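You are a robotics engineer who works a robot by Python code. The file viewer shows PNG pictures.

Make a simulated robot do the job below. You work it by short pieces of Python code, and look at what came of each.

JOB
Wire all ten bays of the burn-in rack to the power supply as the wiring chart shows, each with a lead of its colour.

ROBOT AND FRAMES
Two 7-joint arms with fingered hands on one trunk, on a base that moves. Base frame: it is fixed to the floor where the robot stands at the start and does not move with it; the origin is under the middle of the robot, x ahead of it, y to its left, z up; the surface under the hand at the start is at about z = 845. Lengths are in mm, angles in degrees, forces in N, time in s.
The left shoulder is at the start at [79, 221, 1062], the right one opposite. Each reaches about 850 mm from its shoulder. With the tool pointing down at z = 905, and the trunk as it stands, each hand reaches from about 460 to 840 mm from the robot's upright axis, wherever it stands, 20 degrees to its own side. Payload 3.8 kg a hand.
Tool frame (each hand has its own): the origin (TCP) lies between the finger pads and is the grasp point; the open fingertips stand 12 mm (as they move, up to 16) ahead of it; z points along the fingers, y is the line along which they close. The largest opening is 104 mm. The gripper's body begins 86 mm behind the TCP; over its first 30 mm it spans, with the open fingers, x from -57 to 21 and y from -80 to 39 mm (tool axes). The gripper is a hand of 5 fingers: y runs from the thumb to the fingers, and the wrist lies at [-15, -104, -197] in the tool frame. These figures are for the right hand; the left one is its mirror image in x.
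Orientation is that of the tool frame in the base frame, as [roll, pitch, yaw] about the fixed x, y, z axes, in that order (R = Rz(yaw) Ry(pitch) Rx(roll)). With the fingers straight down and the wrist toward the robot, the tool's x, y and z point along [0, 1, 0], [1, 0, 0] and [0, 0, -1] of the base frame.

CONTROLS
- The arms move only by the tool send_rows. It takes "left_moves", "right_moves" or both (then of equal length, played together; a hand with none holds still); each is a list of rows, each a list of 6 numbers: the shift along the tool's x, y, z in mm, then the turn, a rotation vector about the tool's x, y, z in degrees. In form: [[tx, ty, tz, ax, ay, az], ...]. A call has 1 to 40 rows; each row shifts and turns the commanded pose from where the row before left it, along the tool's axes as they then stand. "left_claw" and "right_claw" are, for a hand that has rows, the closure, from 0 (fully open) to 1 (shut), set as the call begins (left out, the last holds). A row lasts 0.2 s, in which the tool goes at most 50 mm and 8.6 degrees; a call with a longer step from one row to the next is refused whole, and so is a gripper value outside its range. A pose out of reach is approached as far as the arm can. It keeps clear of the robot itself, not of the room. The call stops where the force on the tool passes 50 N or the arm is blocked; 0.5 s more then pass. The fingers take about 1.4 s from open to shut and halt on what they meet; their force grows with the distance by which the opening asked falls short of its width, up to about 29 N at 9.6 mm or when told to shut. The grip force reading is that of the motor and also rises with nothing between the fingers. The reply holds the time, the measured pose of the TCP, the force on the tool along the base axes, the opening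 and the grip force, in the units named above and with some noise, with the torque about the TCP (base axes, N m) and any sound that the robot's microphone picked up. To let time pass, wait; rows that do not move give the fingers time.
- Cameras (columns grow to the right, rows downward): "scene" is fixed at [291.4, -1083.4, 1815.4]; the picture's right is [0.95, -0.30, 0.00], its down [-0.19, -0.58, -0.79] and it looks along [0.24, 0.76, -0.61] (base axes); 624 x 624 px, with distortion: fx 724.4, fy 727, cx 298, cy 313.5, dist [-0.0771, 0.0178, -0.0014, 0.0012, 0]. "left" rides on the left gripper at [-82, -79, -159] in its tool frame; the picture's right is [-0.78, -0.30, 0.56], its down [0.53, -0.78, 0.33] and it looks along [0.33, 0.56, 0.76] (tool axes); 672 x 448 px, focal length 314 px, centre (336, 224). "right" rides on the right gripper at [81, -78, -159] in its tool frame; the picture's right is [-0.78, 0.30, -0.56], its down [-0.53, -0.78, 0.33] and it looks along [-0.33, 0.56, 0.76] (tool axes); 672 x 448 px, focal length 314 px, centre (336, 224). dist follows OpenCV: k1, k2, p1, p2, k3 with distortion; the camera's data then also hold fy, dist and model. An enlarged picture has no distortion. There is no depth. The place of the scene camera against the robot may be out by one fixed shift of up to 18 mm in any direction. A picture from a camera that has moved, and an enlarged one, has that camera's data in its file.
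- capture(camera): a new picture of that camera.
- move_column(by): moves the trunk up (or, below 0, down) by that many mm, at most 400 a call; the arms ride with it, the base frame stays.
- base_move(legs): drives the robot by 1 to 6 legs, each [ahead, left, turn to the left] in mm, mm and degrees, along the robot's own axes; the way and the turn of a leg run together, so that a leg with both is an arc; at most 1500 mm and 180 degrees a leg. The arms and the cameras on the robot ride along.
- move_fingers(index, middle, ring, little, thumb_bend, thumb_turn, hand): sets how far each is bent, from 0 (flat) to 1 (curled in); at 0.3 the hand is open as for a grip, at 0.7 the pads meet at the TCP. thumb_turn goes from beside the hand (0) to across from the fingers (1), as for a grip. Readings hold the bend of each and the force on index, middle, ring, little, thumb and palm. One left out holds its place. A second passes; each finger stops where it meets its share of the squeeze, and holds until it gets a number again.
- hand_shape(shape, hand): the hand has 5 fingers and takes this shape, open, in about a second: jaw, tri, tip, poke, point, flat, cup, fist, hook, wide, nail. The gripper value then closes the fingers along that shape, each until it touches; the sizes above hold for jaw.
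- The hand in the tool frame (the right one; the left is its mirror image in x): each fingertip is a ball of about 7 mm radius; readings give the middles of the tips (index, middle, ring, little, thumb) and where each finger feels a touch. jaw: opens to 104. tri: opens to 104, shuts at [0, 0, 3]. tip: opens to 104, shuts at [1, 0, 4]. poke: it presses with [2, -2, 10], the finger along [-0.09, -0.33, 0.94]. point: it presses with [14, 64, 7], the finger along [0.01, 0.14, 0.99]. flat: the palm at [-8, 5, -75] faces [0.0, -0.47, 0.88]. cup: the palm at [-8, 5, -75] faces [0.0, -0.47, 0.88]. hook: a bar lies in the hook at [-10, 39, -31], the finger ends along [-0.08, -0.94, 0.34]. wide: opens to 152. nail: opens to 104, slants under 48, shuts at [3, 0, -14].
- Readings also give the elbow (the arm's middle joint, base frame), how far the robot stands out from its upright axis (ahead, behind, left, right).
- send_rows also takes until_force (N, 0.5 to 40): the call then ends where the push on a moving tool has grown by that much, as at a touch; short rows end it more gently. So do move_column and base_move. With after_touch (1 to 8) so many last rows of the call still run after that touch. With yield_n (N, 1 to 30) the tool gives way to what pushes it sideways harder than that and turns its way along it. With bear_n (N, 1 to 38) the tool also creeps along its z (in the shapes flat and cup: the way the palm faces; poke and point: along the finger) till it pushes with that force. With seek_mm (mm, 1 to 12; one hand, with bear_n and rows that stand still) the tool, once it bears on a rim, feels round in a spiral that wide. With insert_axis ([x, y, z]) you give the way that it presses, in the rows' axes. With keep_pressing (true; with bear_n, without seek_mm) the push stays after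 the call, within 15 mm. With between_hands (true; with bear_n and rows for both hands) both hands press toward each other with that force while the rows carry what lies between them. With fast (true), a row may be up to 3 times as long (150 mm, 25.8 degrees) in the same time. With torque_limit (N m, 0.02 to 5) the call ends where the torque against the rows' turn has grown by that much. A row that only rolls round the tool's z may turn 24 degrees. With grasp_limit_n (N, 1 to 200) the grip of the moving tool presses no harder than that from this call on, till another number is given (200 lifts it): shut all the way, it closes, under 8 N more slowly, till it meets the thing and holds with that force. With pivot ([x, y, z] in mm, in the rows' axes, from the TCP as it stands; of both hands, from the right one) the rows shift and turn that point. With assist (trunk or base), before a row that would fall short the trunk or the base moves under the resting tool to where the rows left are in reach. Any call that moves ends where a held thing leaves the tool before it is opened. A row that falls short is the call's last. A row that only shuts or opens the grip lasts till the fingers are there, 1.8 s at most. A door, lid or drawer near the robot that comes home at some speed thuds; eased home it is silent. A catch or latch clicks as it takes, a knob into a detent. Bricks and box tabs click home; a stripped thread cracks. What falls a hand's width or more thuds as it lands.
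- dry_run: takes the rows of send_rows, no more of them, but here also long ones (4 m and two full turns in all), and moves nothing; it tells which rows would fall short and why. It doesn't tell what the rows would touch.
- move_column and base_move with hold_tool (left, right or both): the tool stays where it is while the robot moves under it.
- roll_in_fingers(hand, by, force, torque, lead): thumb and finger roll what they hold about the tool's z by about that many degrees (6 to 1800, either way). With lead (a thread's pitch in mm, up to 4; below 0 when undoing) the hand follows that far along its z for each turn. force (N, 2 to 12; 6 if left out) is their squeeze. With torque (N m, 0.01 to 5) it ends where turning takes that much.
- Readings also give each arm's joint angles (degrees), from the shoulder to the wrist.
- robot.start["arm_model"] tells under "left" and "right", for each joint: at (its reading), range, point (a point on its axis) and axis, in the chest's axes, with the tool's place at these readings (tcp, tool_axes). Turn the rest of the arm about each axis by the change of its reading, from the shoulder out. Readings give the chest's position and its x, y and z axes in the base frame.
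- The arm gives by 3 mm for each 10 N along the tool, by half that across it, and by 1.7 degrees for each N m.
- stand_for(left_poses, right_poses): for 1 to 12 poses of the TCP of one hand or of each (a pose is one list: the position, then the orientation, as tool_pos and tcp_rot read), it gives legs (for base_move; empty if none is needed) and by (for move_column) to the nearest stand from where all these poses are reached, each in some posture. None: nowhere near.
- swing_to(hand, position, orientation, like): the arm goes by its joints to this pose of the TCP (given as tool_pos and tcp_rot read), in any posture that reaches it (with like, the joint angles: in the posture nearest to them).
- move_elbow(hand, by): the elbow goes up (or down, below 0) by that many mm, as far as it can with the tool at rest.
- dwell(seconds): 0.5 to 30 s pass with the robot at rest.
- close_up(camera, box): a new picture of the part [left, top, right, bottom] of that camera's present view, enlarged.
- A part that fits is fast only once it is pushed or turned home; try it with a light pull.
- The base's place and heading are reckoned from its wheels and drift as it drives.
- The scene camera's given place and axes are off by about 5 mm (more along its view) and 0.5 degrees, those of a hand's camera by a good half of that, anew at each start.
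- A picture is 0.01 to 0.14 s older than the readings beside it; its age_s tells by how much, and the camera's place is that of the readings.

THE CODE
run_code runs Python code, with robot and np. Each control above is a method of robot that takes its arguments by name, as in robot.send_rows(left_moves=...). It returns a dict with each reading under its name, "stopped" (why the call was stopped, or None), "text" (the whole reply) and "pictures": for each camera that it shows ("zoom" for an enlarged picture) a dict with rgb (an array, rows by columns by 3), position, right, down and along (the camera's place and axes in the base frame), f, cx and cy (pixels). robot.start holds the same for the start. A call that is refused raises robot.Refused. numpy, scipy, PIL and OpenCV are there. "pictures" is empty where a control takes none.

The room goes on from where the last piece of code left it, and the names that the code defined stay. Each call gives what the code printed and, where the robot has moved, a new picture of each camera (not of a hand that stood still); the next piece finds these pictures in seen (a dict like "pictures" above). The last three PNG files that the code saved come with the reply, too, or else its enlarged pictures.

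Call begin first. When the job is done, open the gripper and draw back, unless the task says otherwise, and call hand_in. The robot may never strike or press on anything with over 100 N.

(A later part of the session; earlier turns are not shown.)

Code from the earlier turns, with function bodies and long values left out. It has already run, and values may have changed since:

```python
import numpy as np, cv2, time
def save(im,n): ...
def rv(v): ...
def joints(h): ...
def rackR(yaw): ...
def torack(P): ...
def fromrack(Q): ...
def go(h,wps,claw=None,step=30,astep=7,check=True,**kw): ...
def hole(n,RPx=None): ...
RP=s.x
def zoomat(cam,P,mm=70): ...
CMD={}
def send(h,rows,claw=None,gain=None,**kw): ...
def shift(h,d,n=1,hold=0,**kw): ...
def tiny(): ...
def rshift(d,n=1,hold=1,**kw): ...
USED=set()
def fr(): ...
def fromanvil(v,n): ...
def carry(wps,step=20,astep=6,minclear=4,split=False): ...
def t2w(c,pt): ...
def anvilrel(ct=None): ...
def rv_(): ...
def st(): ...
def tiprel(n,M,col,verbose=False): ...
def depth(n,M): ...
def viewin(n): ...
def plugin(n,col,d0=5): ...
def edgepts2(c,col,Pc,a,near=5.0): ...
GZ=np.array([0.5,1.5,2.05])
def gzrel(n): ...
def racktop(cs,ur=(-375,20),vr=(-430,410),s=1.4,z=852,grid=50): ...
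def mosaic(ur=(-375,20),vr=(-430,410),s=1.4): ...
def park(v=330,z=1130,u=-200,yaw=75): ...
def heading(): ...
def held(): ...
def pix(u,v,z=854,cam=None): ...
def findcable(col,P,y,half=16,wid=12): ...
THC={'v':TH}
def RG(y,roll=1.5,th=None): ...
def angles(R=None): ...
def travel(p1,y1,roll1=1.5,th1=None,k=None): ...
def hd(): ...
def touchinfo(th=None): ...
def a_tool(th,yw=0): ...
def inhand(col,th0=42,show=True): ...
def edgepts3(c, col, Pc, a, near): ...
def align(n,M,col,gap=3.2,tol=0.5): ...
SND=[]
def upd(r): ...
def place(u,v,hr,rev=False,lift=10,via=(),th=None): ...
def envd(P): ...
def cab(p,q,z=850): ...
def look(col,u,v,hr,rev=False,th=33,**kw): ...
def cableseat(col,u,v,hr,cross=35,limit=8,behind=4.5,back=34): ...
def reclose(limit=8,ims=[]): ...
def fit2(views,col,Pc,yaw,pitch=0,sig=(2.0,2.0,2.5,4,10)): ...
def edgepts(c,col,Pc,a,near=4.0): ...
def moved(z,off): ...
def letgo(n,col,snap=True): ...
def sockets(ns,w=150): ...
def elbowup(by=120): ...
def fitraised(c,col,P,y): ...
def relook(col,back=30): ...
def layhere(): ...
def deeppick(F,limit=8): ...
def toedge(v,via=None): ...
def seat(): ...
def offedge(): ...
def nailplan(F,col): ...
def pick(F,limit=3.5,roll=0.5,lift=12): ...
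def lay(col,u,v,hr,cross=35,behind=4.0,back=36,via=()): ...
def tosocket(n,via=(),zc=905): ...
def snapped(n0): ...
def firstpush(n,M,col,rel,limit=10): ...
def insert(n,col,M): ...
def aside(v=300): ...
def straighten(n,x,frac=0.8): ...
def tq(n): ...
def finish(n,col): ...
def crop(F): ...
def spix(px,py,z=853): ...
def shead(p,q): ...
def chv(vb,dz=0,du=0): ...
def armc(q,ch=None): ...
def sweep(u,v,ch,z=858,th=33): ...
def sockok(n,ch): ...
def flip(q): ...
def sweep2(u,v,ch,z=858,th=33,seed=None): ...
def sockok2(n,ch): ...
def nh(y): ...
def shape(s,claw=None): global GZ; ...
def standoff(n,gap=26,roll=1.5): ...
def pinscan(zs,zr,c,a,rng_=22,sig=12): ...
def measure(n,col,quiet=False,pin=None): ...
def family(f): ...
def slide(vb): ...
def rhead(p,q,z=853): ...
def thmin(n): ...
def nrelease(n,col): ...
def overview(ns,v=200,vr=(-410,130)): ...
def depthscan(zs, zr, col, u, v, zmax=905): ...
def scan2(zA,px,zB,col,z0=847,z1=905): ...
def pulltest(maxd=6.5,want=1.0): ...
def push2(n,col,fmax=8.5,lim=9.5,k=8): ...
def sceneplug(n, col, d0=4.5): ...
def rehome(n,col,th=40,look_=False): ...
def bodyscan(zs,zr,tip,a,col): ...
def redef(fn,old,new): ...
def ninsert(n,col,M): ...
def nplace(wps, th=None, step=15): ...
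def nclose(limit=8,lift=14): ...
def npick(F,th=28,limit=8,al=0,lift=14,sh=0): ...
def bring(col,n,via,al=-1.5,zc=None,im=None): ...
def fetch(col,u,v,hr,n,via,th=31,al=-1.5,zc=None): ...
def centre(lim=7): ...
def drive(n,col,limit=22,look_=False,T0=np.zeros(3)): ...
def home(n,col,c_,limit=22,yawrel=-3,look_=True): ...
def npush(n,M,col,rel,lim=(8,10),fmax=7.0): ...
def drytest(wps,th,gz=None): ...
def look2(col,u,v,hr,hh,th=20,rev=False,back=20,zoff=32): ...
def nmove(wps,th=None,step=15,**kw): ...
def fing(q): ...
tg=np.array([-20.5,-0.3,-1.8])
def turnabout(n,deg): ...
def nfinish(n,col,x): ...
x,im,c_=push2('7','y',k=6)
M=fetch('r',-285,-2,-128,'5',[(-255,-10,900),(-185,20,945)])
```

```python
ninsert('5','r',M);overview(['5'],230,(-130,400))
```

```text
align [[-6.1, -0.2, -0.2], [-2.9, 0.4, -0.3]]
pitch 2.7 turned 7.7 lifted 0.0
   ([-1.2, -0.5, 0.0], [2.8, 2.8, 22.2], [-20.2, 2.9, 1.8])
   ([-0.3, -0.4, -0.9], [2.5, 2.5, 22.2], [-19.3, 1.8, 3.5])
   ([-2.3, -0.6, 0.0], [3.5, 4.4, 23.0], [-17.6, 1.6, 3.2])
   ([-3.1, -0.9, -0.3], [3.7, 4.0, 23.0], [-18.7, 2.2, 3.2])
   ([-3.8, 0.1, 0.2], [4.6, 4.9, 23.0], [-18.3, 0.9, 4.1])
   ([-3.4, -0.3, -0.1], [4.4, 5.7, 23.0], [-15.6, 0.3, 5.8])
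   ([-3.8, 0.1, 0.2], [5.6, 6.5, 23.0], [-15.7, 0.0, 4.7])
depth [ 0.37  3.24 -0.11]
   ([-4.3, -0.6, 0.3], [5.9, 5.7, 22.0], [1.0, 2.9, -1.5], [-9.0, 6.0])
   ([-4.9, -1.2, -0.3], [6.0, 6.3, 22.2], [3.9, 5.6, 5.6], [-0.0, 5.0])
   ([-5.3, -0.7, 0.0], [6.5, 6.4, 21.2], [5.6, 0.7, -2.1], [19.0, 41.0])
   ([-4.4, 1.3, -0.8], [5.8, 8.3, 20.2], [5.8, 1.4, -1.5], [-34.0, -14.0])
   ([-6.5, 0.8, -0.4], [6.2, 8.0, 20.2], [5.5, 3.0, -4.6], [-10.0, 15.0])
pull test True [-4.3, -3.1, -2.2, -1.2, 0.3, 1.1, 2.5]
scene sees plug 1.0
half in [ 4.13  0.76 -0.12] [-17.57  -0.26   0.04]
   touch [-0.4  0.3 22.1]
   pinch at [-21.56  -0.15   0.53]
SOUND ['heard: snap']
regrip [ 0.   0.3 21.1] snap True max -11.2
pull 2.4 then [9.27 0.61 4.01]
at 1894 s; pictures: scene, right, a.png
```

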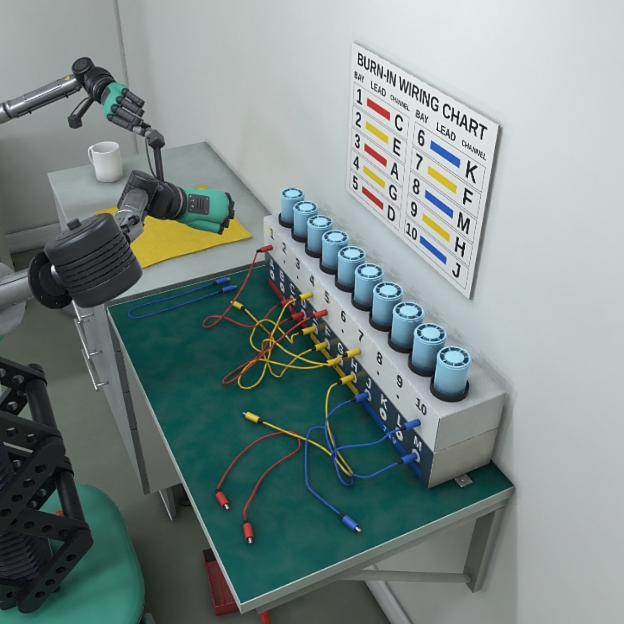

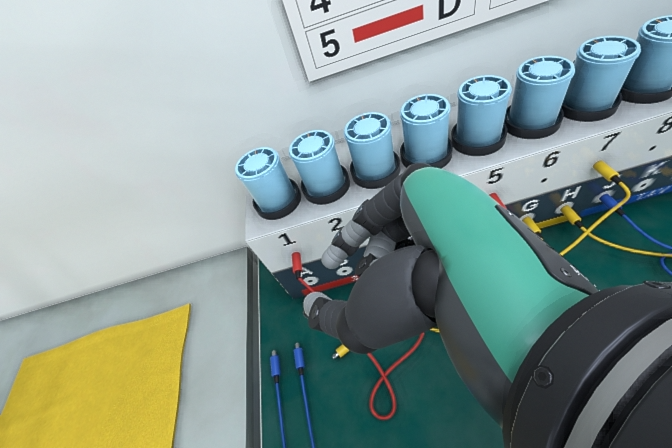

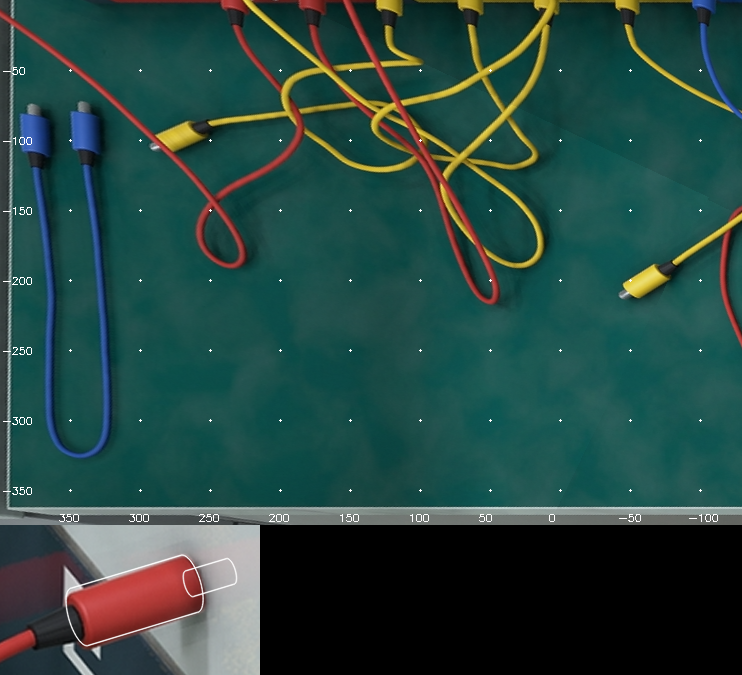

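```python
def ninsert(n,col,M):
    rel=align(n,M,col);n0=len(SND);x,im,c_=npush(n,M,col,rel)
    if not held(): save(viewin(n),'a.png');raise RuntimeError('lost')
    if fr()[0]>-6.3 and not snapped(n0):
        t=touchinfo()[:2].mean();ok,lg=pulltest(maxd=5,want=1.0);print('first pull test',ok,lg)
        if ok:
            rshift([2.5,0,0],hold=2);send('right',[[0]*6]*2,claw=1.0,grasp_limit_n=3);send('right',[[0]*6]*2,claw=0.80);USED.add(n)
            p,R=CMD['right'];Rn=RG(RP[2],1.5,34);G0=p+R@GZ;g=gzrel(n);THC['v']=34
            go('right',[(G0+rackR(RP[2])@np.array([-20.5-g[0],0,1.0])-Rn@GZ,Rn)],step=4,astep=4,check=False);send('right',[[0]*6])
            x,im,c_=plugin(n,col,3.3);cr=torack(c_)-torack(hole(n));print('hanging',x,cr)
            if x[0]<1.5 or np.hypot(cr[1],cr[2])>5: save(np.hstack([im,viewin(n)]),'a.png');raise RuntimeError('plug not in')
            tg=np.array([-20.5,0.5*cr[1],-1.0])
            for i in range(3):
                g=gzrel(n)
                if np.linalg.norm(g-tg)<1.0:break
                rshift((tg-g)*(0.9 if i==0 else 0.6),n=3 if i==0 else 1,hold=1)
            send('right',[[0]*6]*5,claw=1.0,grasp_limit_n=6);st()
            if not held(): save(viewin(n),'a.png');raise RuntimeError('nothing in the fingers')
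            ti=np.mean([(send('right',[[0]*6]),touchinfo())[1] for j in range(3)],0)[:2].mean();zc=gzrel(n)[2]-1.7*(ti-0.3);print('plug centre z',round(zc,1))
            rshift([1.2,0,0],hold=0);turnabout(n,float(np.clip(-zc/20.5*57.3,-6,6)));send('right',[[0]*6]*2)
        x,im,c_=push2(n,col,k=6)
    nfinish(n,col,x)
redef(npush,"np.mean(log[-1][1][:2])>5.9","np.mean(log[-1][1][:2])>5.4")
slide(400);F=look('b',-95,339,0);save(crop(F),'a.png');print(joints('right'))
```

```text
base None [-29.2, 235.8, 6.8] [-672.68  403.09    0.  ]
locate ['2', '3', 'A', 'B', '9', 'L'] [-1.1  -2.12  0.02 -1.3 ] rms 0.32
[-0.26 -2.92 -0.12 -1.3 ]
look [-97.46 338.56 853.  ] hand heading 2.9 inl 0.94
nails: along 0 open 20 shift 0 clear 9.0 between 0 raised 0.0
[  94.    10.2 -111.5   86.4 -125.6  100.3    0.9]
at 1905 s; pictures: scene, right, left, a.png
```

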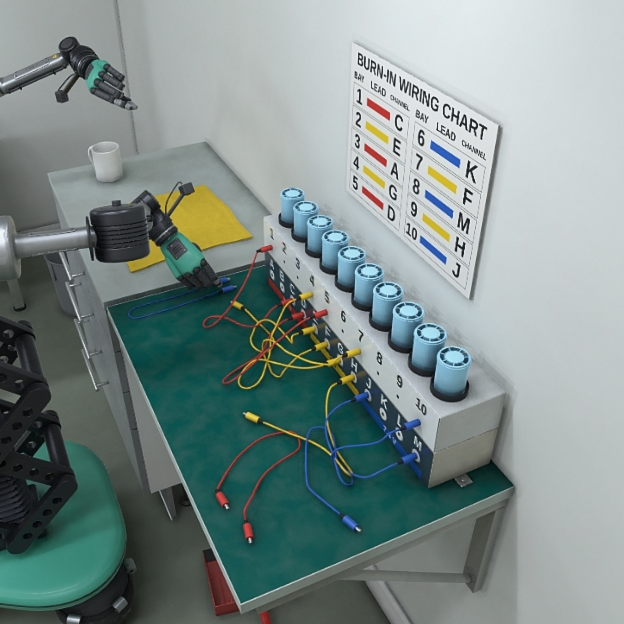

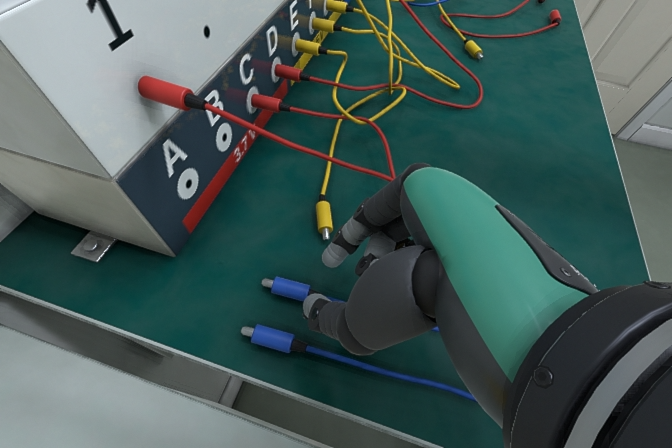

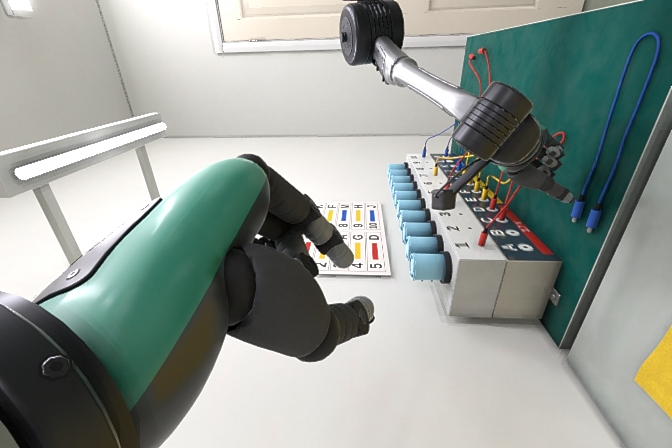

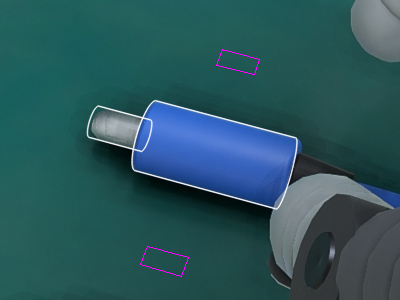

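```python
pick(F,lift=9);print(place(-148,318,-8));F=look('b',-148,318,-8,th=25);save(crop(F),'a.png')
```

```text
down z 857.5 [1.4, 0.0, 0.0, 0.0, 1.8, 0.1]
[-0.96 -0.38 -0.5 ] [ 1.4  0.5 21.3] [3.3, 0.1, 0.0, 0.0, 3.6, 0.0] 3.9 [0.8, 9.6, 4.7] [0.5, -11.7, 4.2] None
True
look [-146.69  315.35  853.  ] hand heading 0.1 inl 0.84
nails: along 0 open 20 shift 0 clear 20 between 0 raised 0.0
at 1918 s; pictures: scene, right, a.png
```

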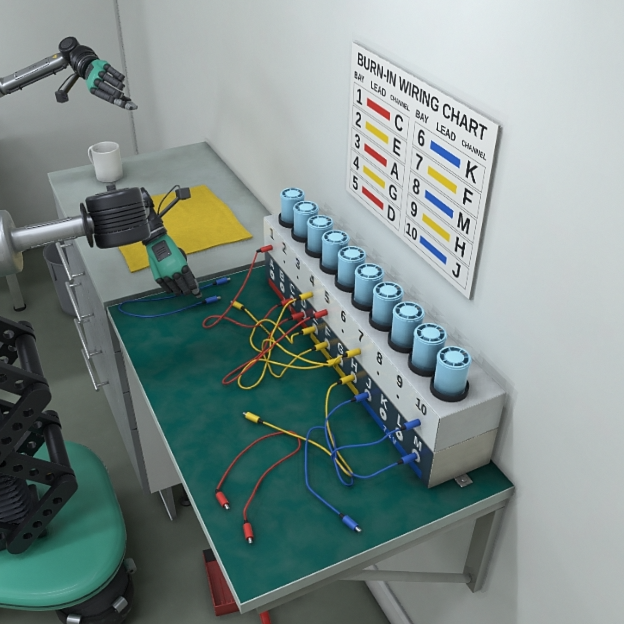

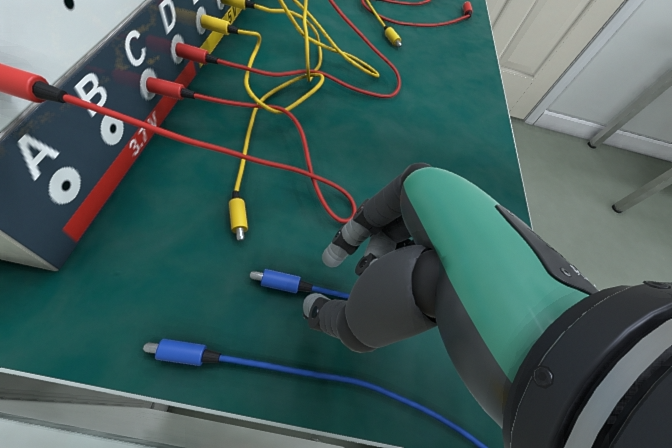

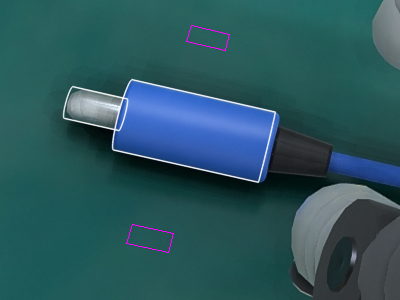

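```python
shape('nail');npick(F,th=31,al=-1)
if touchinfo()[:2].mean()>2.6: raise RuntimeError('shallow hold')
nmove([(-160,305,915,-5),(-215,230,935,-45),(-270,100,915,-65),(-265,-40,915,-60),(-215,-170,915,-30),(-160,-205,915,-10)],step=14);print(touchinfo())
M=bring('b','K',[],al=-1)
```

```text
down 852.9 [2.4, 0.0, 0.1, 0.0, 0.0, 0.0] [1.18 0.7  3.49] [[-2.9, 21.4, -8.1], None, None, None, None]
[-0.22 -0.11  0.1 ] [-0.4  1.7 22.2] [2.8, 0.0, 0.0, 0.0, 2.7, 0.0] 7.1 [3.5, 9.6, -12.7] [2.2, -12.6, -15.4] None
914 [-0.2  0.7 -0.2] True | 907 [ 0.2  0.1 -0.1] True | 900 [-0.1  0.1  0.2] True | 899 [0.9 0.1 0.2] True | 899 [ 0.5 -0.7  0.2] True | [ 1.6  2.4 22. ]
[-0.1   0.91 -0.04] [ 1.3  2.9 21.1] [2.8, 0.0, 0.0, 0.0, 2.7, 0.0] 6.2 [3.1, 8.7, -13.2] [2.0, -12.4, -15.4] None
K tip rel [-22.82  -1.33  -0.12] yaw -2.5 pitch 5.3 n [42.3  7. ] pin (np.float64(0.91), np.float64(7.0), 0, True) pnp ['8', '9', 'K', 'L'] scene True hold [  0.82   0.55 -11.68] 24.6 -0.4
[  97.3   54.3 -122.7   57.4 -122.6   47.9  -49.1] [ 5.4 30.1  1.5]
at 1947 s; pictures: scene, right, a.png
```

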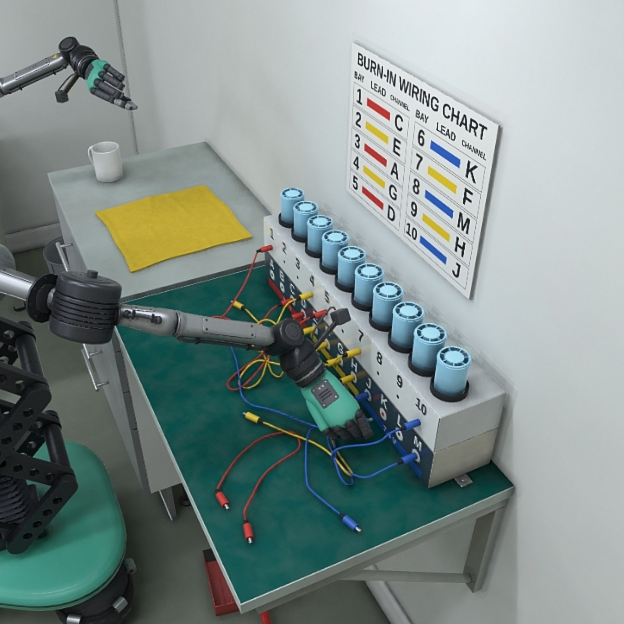

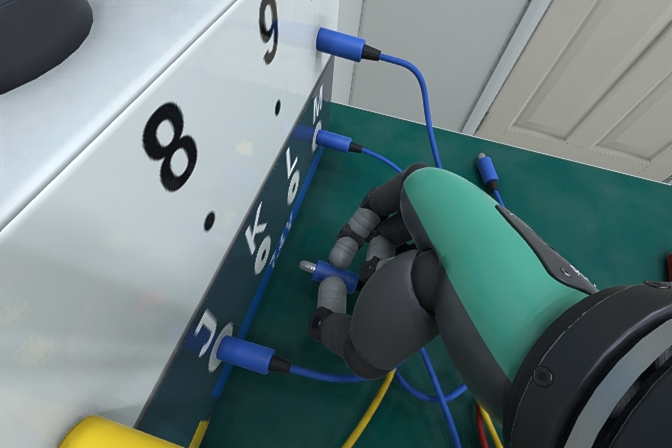

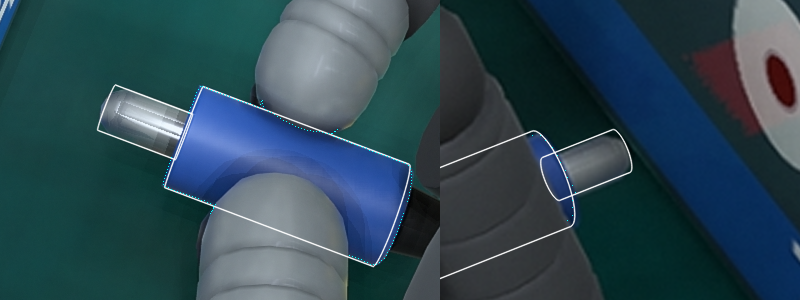

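```python
ninsert('K','b',M);overview(['K'],380,(-410,400))
```

```text
align [[-6.6, 0.5, 0.6], [-3.7, 0.1, 0.4]]
pitch 5.5 turned 2.6 lifted 7.9
   ([-1.9, 0.4, 0.4], [6.1, 6.4, 19.7], [-19.3, 1.5, 1.0])
   ([-1.2, 0.3, -0.0], [5.2, 6.0, 21.4], [-18.0, 1.6, 5.2])
depth [2.14 1.59 0.61]
first pull test False [-1.4, -0.3, 0.7, 0.3, 0.1, -0.4, -0.4]
   ([-0.1, 0.3, 0.1], [6.5, 6.5, 21.7], [-0.8, 1.2, -2.2], [-14.0, -16.0])
   ([0.2, 0.4, 0.4], [6.1, 6.2, 21.7], [0.4, 2.0, 1.1], [28.0, -17.0])
   ([-1.3, 1.1, 0.1], [5.7, 6.0, 22.4], [1.0, 8.1, 9.3], [1.0, -41.0])
   ([-2.4, 0.7, 0.1], [5.8, 7.2, 22.1], [1.2, 6.5, 6.3], [21.0, -19.0])
   ([-3.6, -0.0, 0.1], [6.2, 7.9, 21.4], [1.6, 4.9, 6.9], [33.0, 57.0])
   ([-4.6, 0.1, -0.1], [6.1, 7.7, 21.4], [2.8, 5.8, 6.4], [21.0, -1.0])
pull test True [-2.3, -1.0, -0.3, 1.1, 1.5]
Traceback (most recent call last):
  File "code211", line 1, in <module>
    ninsert('K','b',M);overview(['K'],380,(-410,400))
    ~~~~~~~^^^^^^^^^^^
  File "code208", line 22, in ninsert
    nfinish(n,col,x)
    ~~~~~~~^^^^^^^^^
  File "code205", line 7, in nfinish
    if not ok or x[0]<(2.5 if n.isdigit() else 3.4): save(v1,'a.png');raise RuntimeError('not started')
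                                                                      ^^^^^^^^^^^^^^^^^^^^^^^^^^^^^^^^^
RuntimeError: not started
at 1970 s; pictures: scene, right, a.png
```

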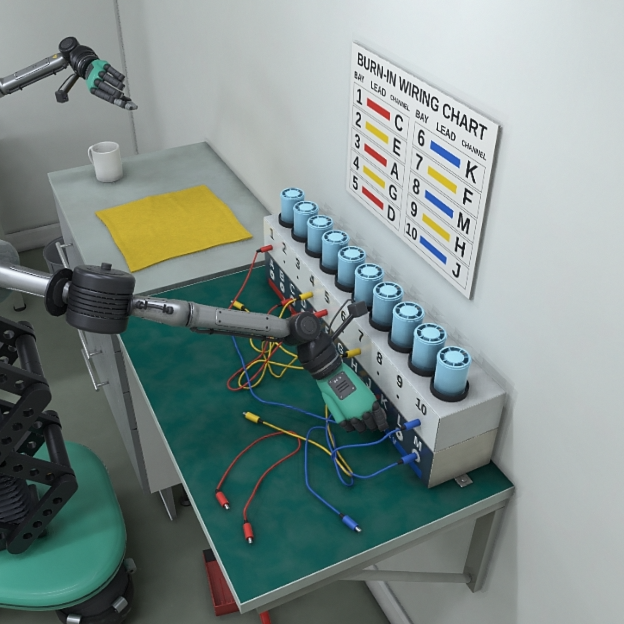

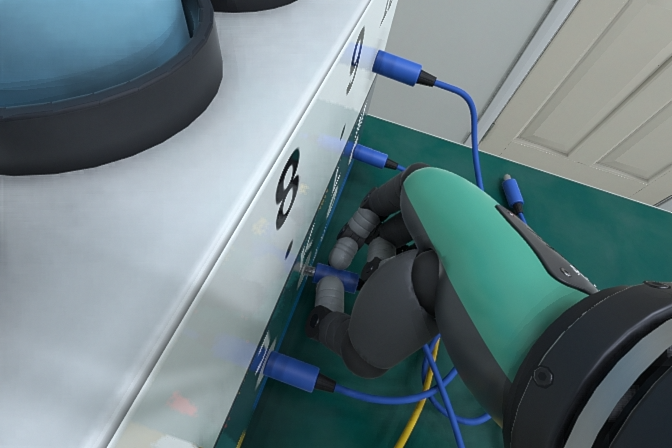

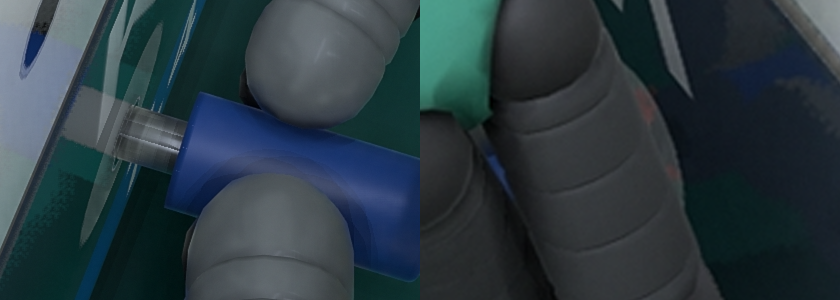

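```python
def nregrasp(n,col):
    rshift([3.5 if fr()[0]>0 else 0.5,0,0],n=2,hold=2);print('re-push',fr());send('right',[[0]*6]*2,claw=1.0,grasp_limit_n=3);send('right',[[0]*6]*2,claw=0.80);USED.add(n)
    p,R=CMD['right'];Rn=RG(RP[2],1.5,34);G0=p+R@GZ;g=gzrel(n);THC['v']=34
    go('right',[(G0+rackR(RP[2])@np.array([-20.5-g[0],0,1.0])-Rn@GZ,Rn)],step=4,astep=4,check=False);send('right',[[0]*6])
    x,im,c_=plugin(n,col,3.3);cr=torack(c_)-torack(hole(n));print('hanging',x,cr)
    if x[0]<1.5 or np.hypot(cr[1],cr[2])>5: save(np.hstack([im,viewin(n)]),'a.png');raise RuntimeError('plug not in')
    tg=np.array([-20.5,0.5*cr[1],-1.0])
    for i in range(3):
        g=gzrel(n)
        if np.linalg.norm(g-tg)<1.0:break
        rshift((tg-g)*(0.9 if i==0 else 0.6),n=3 if i==0 else 1,hold=1)
    send('right',[[0]*6]*5,claw=1.0,grasp_limit_n=6);st()
    if not held(): save(viewin(n),'a.png');raise RuntimeError('nothing in the fingers')
    ti=np.mean([(send('right',[[0]*6]),touchinfo())[1] for j in range(3)],0)[:2].mean();zc=gzrel(n)[2]-1.7*(ti-0.3);print('plug centre z',round(zc,1))
    rshift([1.2,0,0],hold=0);turnabout(n,float(np.clip(-zc/20.5*57.3,-6,6)));send('right',[[0]*6]*2)
    return push2(n,col,k=6)
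def ninsert(n,col,M):
    rel=align(n,M,col);n0=len(SND);x,im,c_=npush(n,M,col,rel)
    if not held(): save(viewin(n),'a.png');raise RuntimeError('lost')
    if fr()[0]>-6.3 and not snapped(n0):
        ok,lg=pulltest(maxd=4.5,want=1.0);print('first pull test',ok,lg)
        if not ok: save(viewin(n),'a.png');raise RuntimeError('not started')
        x,im,c_=nregrasp(n,col)
    nfinish(n,col,x)
redef(npush,"np.mean(log[-1][1][:2])>5.4","(np.mean(log[-1][1][:2])>5.4 and fr()[0]<-3.6) or np.mean(log[-1][1][:2])>7.3")
x,im,c_=nregrasp('K','b');nfinish('K','b',x);overview(['K'],380,(-410,400))
```

```text
re-push [-2.47  0.45 -0.2 ]
hanging [ 2.92  0.43 -5.24] [-18.69  -0.15   1.85]
[-0.44  0.35 -0.16] [ 1.   1.5 21.7] [6.3, 0.1, 0.1, 0.1, 6.9, 0.0] 4.5 [3.9, 8.6, -12.8] [1.5, -13.1, -15.6] None
plug centre z -1.2
   ([-4.2, 1.3, 0.1], [0.1, 1.2, 21.9], [2.4, 11.8, 13.8], [-47.0, -34.0])
   ([-5.8, 0.6, 0.3], [0.7, 0.5, 21.9], [2.6, 2.8, -5.9], [31.0, 0.0])
   ([-7.9, 0.4, -0.2], [-0.2, 1.2, 21.9], [2.9, 3.1, -6.9], [53.0, -9.0])
   ([-9.0, 0.4, -0.3], [1.9, 1.8, 21.8], [3.0, 3.4, -7.9], [7.0, -3.0])
pull test True [-4.5, -4.1, -2.8, -2.5, -1.9, -0.1, 1.9]
Traceback (most recent call last):
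  File "code212", line 26, in <module>
    x,im,c_=nregrasp('K','b');nfinish('K','b',x);overview(['K'],380,(-410,400))
                              ~~~~~~~^^^^^^^^^^^
  File "code205", line 7, in nfinish
    if not ok or x[0]<(2.5 if n.isdigit() else 3.4): save(v1,'a.png');raise RuntimeError('not started')
                                                                      ^^^^^^^^^^^^^^^^^^^^^^^^^^^^^^^^^
RuntimeError: not started
at 1992 s; pictures: scene, right, a.png
```

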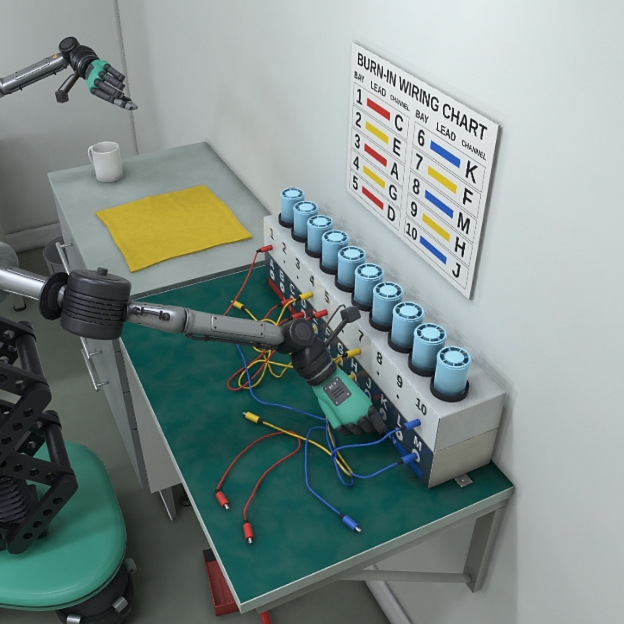

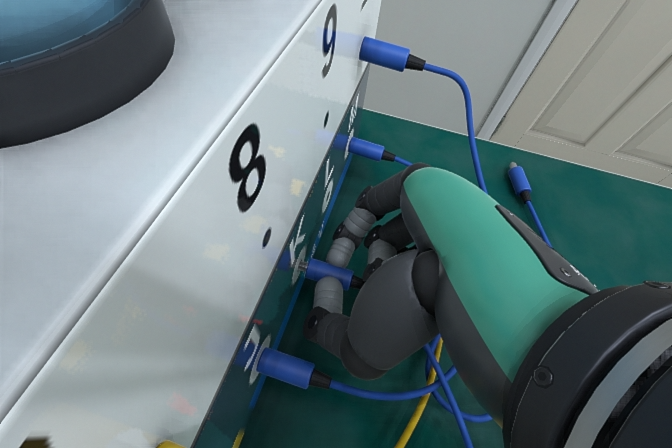

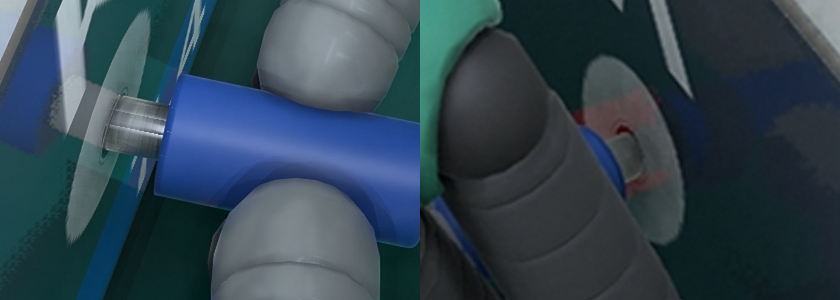

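```python
redef(nfinish,"x[0]<(2.5 if n.isdigit() else 3.4)","x[0]<2.5")
rshift([5.0,0.5,-0.3],n=2,hold=2);print(fr());send('right',[[0]*6]*2,claw=1.0,grasp_limit_n=3);send('right',[[0]*6]*3,claw=0.80)
rshift([-10,0,12],n=1,hold=0);rshift([-25,0,16],n=1,hold=0);rehome('K','b',look_=True);overview(['K'],380,(-410,400))
```

```text
[-4.92  1.16  0.03]
scene sees plug 1.0
half in [3.65 0.87 0.35] [-18.05  -0.3   -0.12]
   touch [ 1.2  0.5 21.2]
   pinch at [-22.05  -0.09   0.37]
SOUND ['heard: snap']
regrip [ 0.6  1.5 19. ] snap True max -16.5
    ([-5.4, 0.0, -0.4], [11.0, 20.0], 1.8, [0.3, 0.3, 19.1])
    ([-7.5, 0.5, 0.1], [10.0, -12.0], 2.6, [0.7, 1.2, 18.3])
    ([-10.7, 0.9, 0.1], [13.0, 0.0], 2.6, [0.7, 0.9, 18.3])
    ([-14.1, 1.7, 1.0], [25.0, -32.0], 2.2, [1.1, 1.4, 19.2])
    ([-14.3, 0.6, 0.7], [47.0, 4.0], 1.8, [0.4, 1.5, 18.1])
    ([-16.5, 1.8, 1.4], [-0.0, -48.0], 1.8, [0.6, 0.6, 18.1])
    ([-14.4, 1.1, 0.5], [-6.0, 49.0], 0.2, [0.6, 0.3, 20.0])
pull 3.9 then [ 9.35 -1.77  3.98]
at 2023 s; pictures: scene, right, a.png
```

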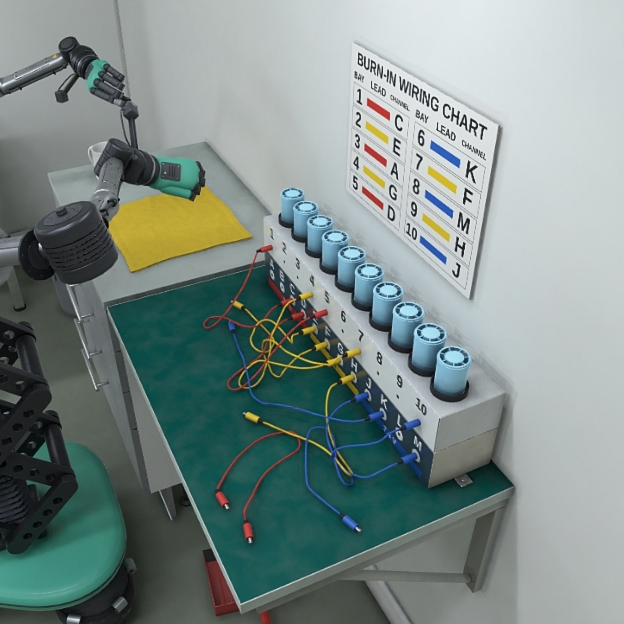

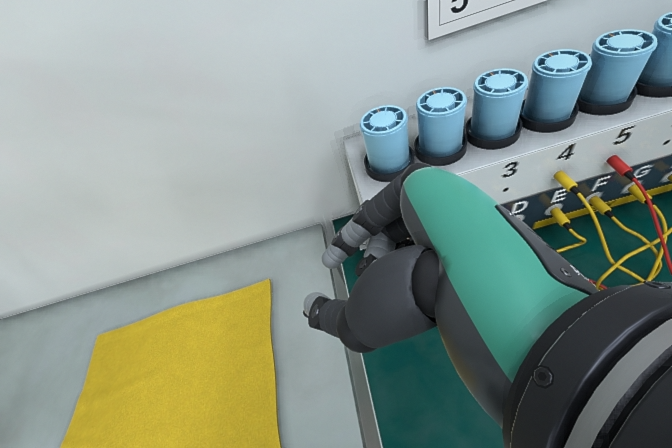

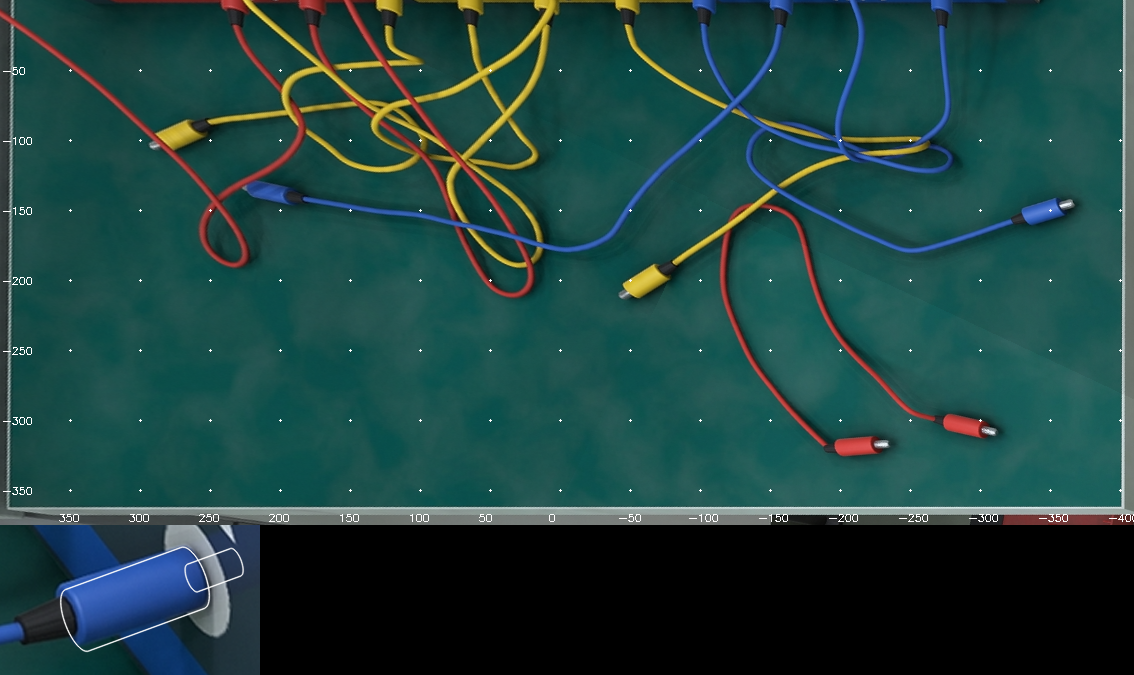

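```python
family('A');y=RP[2]+75
carry(travel(fromrack([-175,150,935]),y,1.0,25),step=40,astep=8);send('right',[[0]*6],claw=0.8);zA=zoomat('right',fromrack([-120,215,860]),190)
rshift([-55,35,0],n=2,hold=2);zB=zoomat('right',fromrack([-120,215,860]),190);save(np.hstack([zA['rgb'],zB['rgb']]),'a.png')
```

```text
swing 98 [[115.0, 84.0, -83.0, 136.0, -64.0, 48.0, -5.0], [104.0, 96.0, -55.0, 120.0, 10.0, 2.0, 30.0], [71.0, 105.0, -58.0, 125.0, 94.0, -46.0, 55.0]]
at 2035 s; pictures: scene, right, a.png
```

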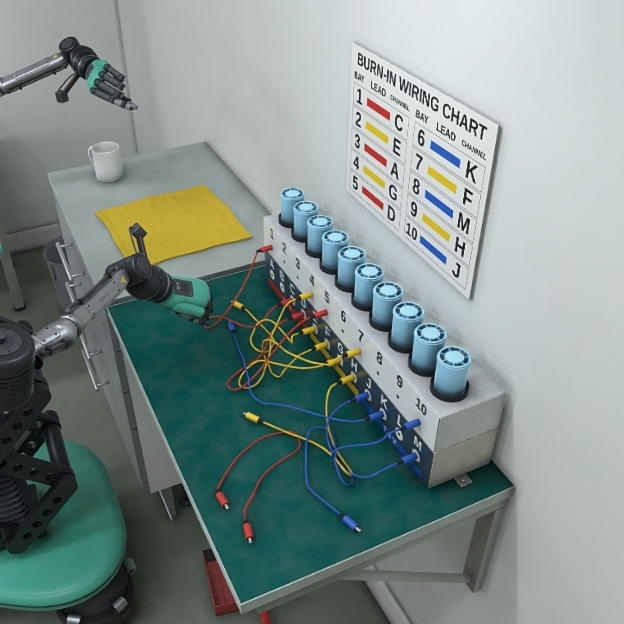

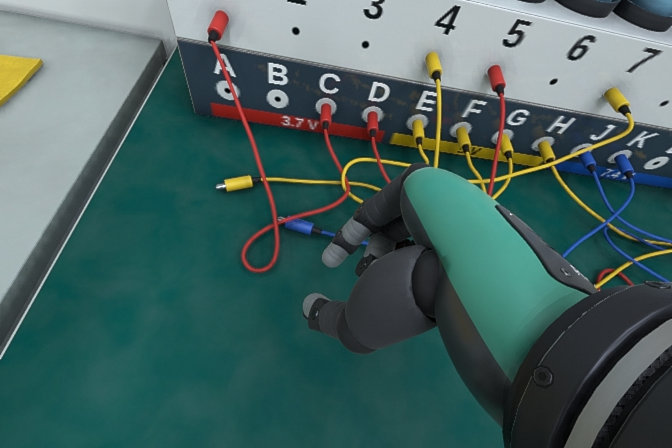

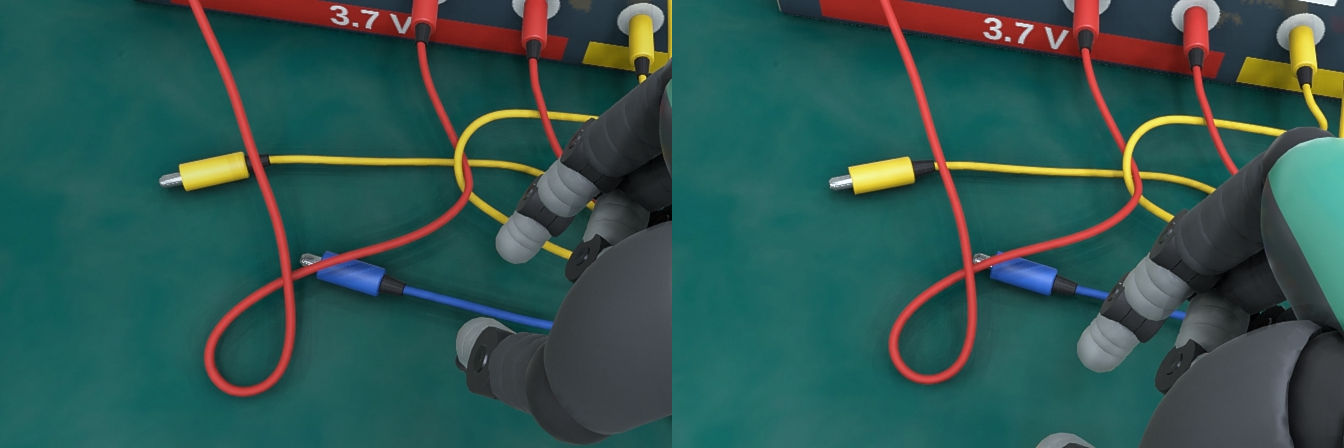

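```python
zs=zoomat('scene',fromrack([-120,230,880]),260)
for px in ((205,25),(235,95),(257,165),(278,220),(289,280),(290,340),(245,392),(210,350),(350,255),(440,222)):print('red',px,scan2(zA,px,zB,'r',847,975))
for px in ((420,293),(470,304),(520,318),(545,324)):print('blue',px,scan2(zA,px,zs,'b'))
for uv in ((-148,140),(-152,105),(-157,85)):print(uv,depthscan(zs,zA,'b',*uv))
tiny()
```

```text
red (205, 25) [[-76.3, 266.0, 923.8]]
red (235, 95) [[-90.7, 255.7, 902.5]]
red (257, 165) [[-112.2, 244.6, 888.2]]
red (278, 220) [[-128.7, 234.5, 876.0]]
red (289, 280) [[-150.1, 226.5, 868.6], [-157.9, 222.0, 889.5], [-158.7, 221.5, 891.5]]
red (290, 340) [[-169.5, 223.4, 855.9], [-172.7, 221.2, 867.0], [-202.9, 200.5, 973.4]]
red (245, 392) [[-189.8, 235.4, 854.0], [-202.9, 220.2, 917.8]]
red (210, 350) [[-175.9, 251.5, 855.4], [-198.1, 225.7, 941.1], [-201.2, 222.2, 952.9]]
red (350, 255) [[-135.5, 206.1, 865.1]]
red (440, 222) [[-128.5, 171.7, 890.0], [-151.1, 171.8, 934.6]]
blue (420, 293) [[-143.6, 176.3, 851.9], [-151.0, 176.0, 871.6]]
blue (470, 304) [[-147.1, 155.0, 854.4], [-150.1, 155.5, 862.4], [-150.5, 155.6, 863.5], [-157.5, 156.8, 882.5]]
blue (520, 318) [[-150.9, 133.4, 854.0], [-153.7, 134.6, 862.0]]
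blue (545, 324) [[-152.8, 122.8, 855.0]]
(-148, 140) [[-147.4, 141.7, 850.5], [-149.4, 136.0, 855.5]]
(-152, 105) []
(-157, 85) []
at 2035 s; pictures: none, as the robot has not moved
```

```python
y=RP[2]+79;Rg=RG(y,0.5,5);Pc=fromrack([-150,137,856])
carry([(Pc+[0,0,45]-Rg@GZ,Rg)],step=25);send('right',[[0]*6]*2,claw=0.85)
carry([(Pc+[0,0,6]-Rg@GZ,Rg)],step=10,minclear=-5);r=shift('right',[0,0,-8],n=5,until_force=2.0);print(torack(CMD['right'][0]+Rg@GZ),r['right_finger forces']);im1=zoomat('right',Pc,70)['rgb'][74:374,130:530]
send('right',[[0]*6]*4,claw=1.0,grasp_limit_n=5);r=rshift([-6,-22,10],n=4,hold=1,until_force=2.5);st();im2=zoomat('right',fromrack([-150,160,858]),130)['rgb'][74:374,130:530]
save(np.hstack([im1,im2]),'a.png')
```

```text
[-151.1   138.38  854.89] [0.8, 0.0, 0.0, 0.0, 0.1, 0.0]
[-0.42 -0.15 -0.5 ] None [0.0, 0.1, 0.0, 0.0, 0.1, 0.0] 0.1 [0.6, 5.9, 4.9] [0.3, -6.8, 2.6] None
at 2044 s; pictures: scene, right, a.png
```

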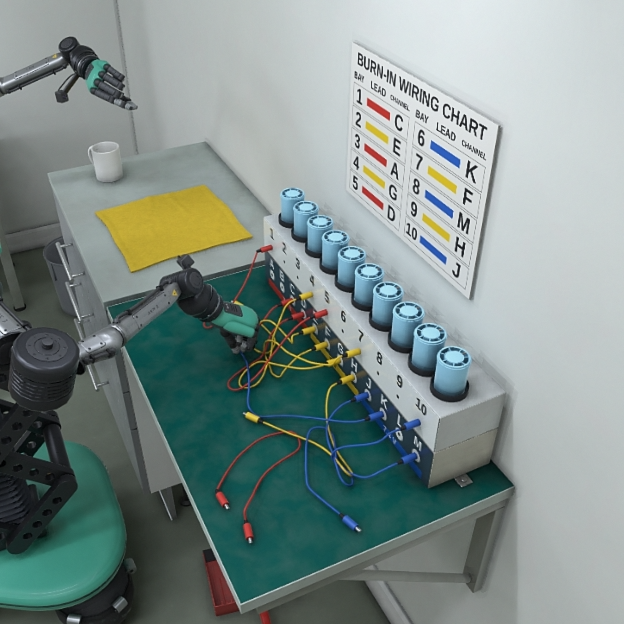

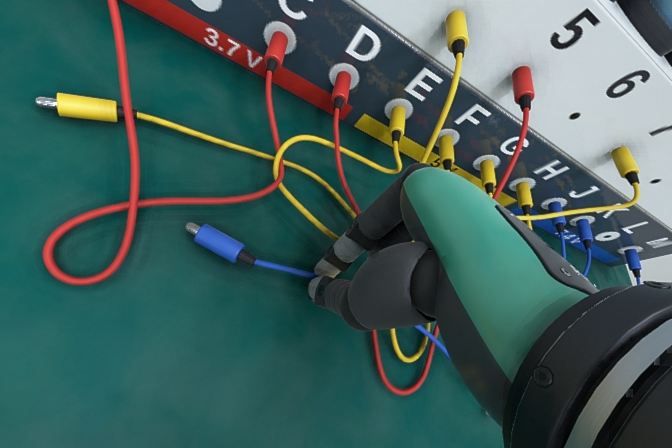

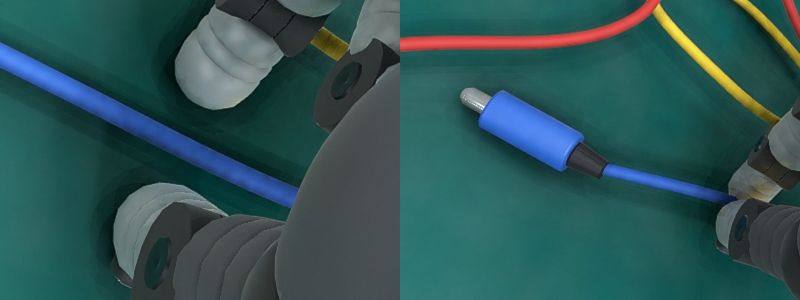

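```python
go('right',[(fromrack([-200,115,868])-Rg@GZ,Rg),(fromrack([-265,125,862])-Rg@GZ,Rg)],step=8,check=False);print(fr())
send('right',[[0]*6]*3,claw=0.82);shift('right',[0,0,45],n=3);overview(['K'],380,(-200,400))
```

```text
[-0.14 -0.28 -0.5 ]
at 2052 s; pictures: scene, right, a.png
```

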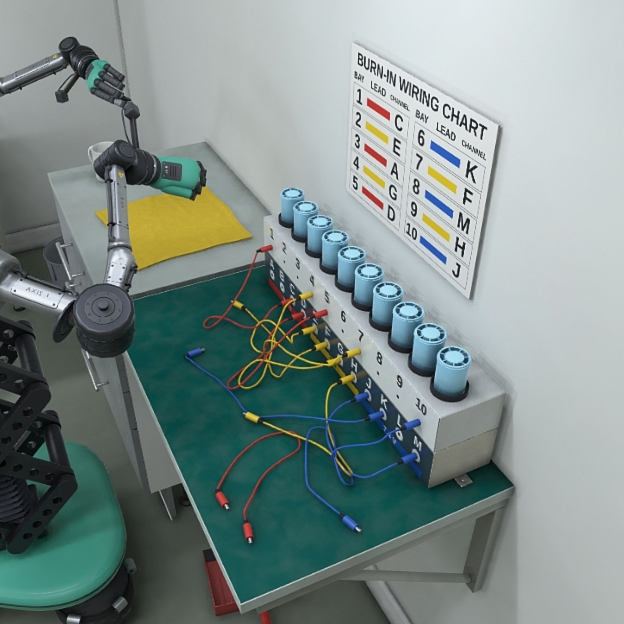

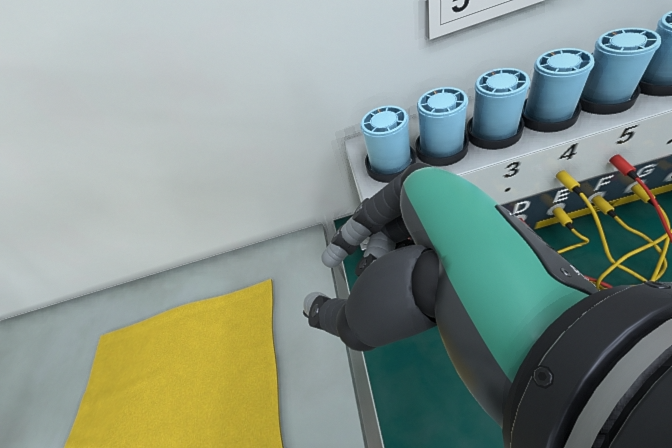

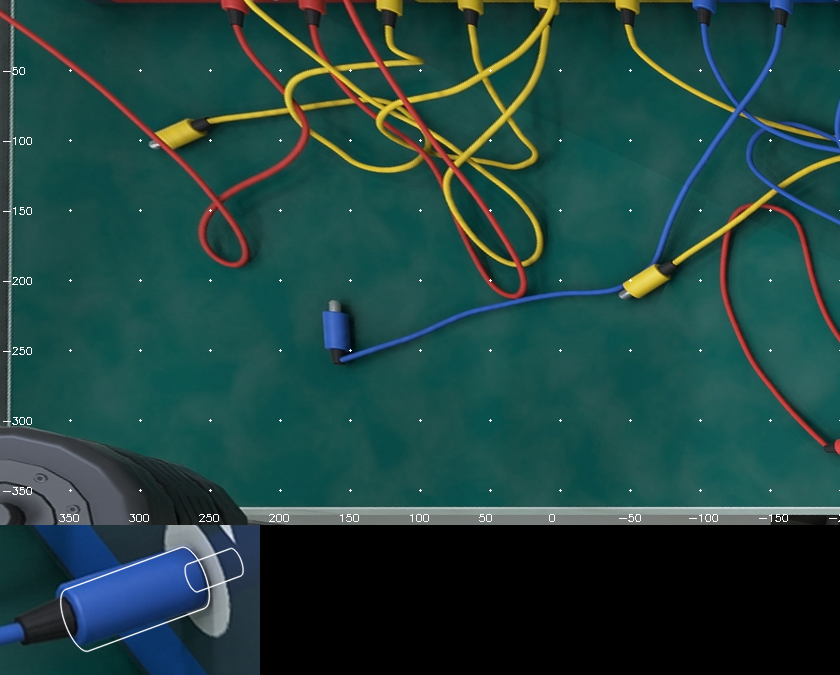

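```python
carry(travel(fromrack([-200,140,1000]),RP[2]+40,1.0,33),step=40,astep=8)
F=look('b',-236,160,5);im=crop(F);save(im,'a.png');shape('nail');npick(F,th=29,al=-0.5)
if touchinfo()[:2].mean()>2.6: raise RuntimeError('shallow hold')
nmove([(-225,140,915,5),(-170,70,985,0),(-110,10,1030,0),(-110,-25,990,0)],step=14);M=bring('b','6',[],al=-0.5,im=im)
```

```text
look [-239.47  158.23  853.  ] hand heading 4.3 inl 0.88
nails: along 0 open 20 shift 0 clear 12.3 between 0 raised 0.0
down 852.4 [2.9, 0.1, 0.0, 0.0, 0.1, 0.1] [ 0.1  -0.16  2.97] [[-2.9, 21.5, -8.3], None, None, None, None]
[ 0.15  0.16 -0.11] [ 1.5  1.1 22.9] [3.3, 0.1, 0.0, 0.1, 3.4, 0.1] 6.7 [4.0, 9.1, -14.8] [2.3, -13.8, -14.8] None
948 [ 0.1 -0.5 -0.1] True | 1016 [-0.5 -0.5 -0.7] True | 976 [ 0.6 -0.3 -0.8] True | [-0.69  0.23 -0.49] [ 2.8  0.6 22.9] [3.1, 0.0, 0.0, 0.0, 3.4, 0.0] 7.0 [4.0, 9.1, -14.8] [2.3, -13.8, -14.8] None
6 tip rel [-21.77  -1.24   0.72] yaw -4.0 pitch -1.5 n [36.3  7.1] pin (np.float64(0.63), np.float64(13.0), 0, True) pnp ['6', '8'] scene True hold [  0.94   0.93 -12.49] 30.4 -2.0
[ 70.5  52.6 -64.6  81.7  30.3 -87.1 127.3] [ 5.3 29.   1.5]
at 2077 s; pictures: scene, right, a.png
```

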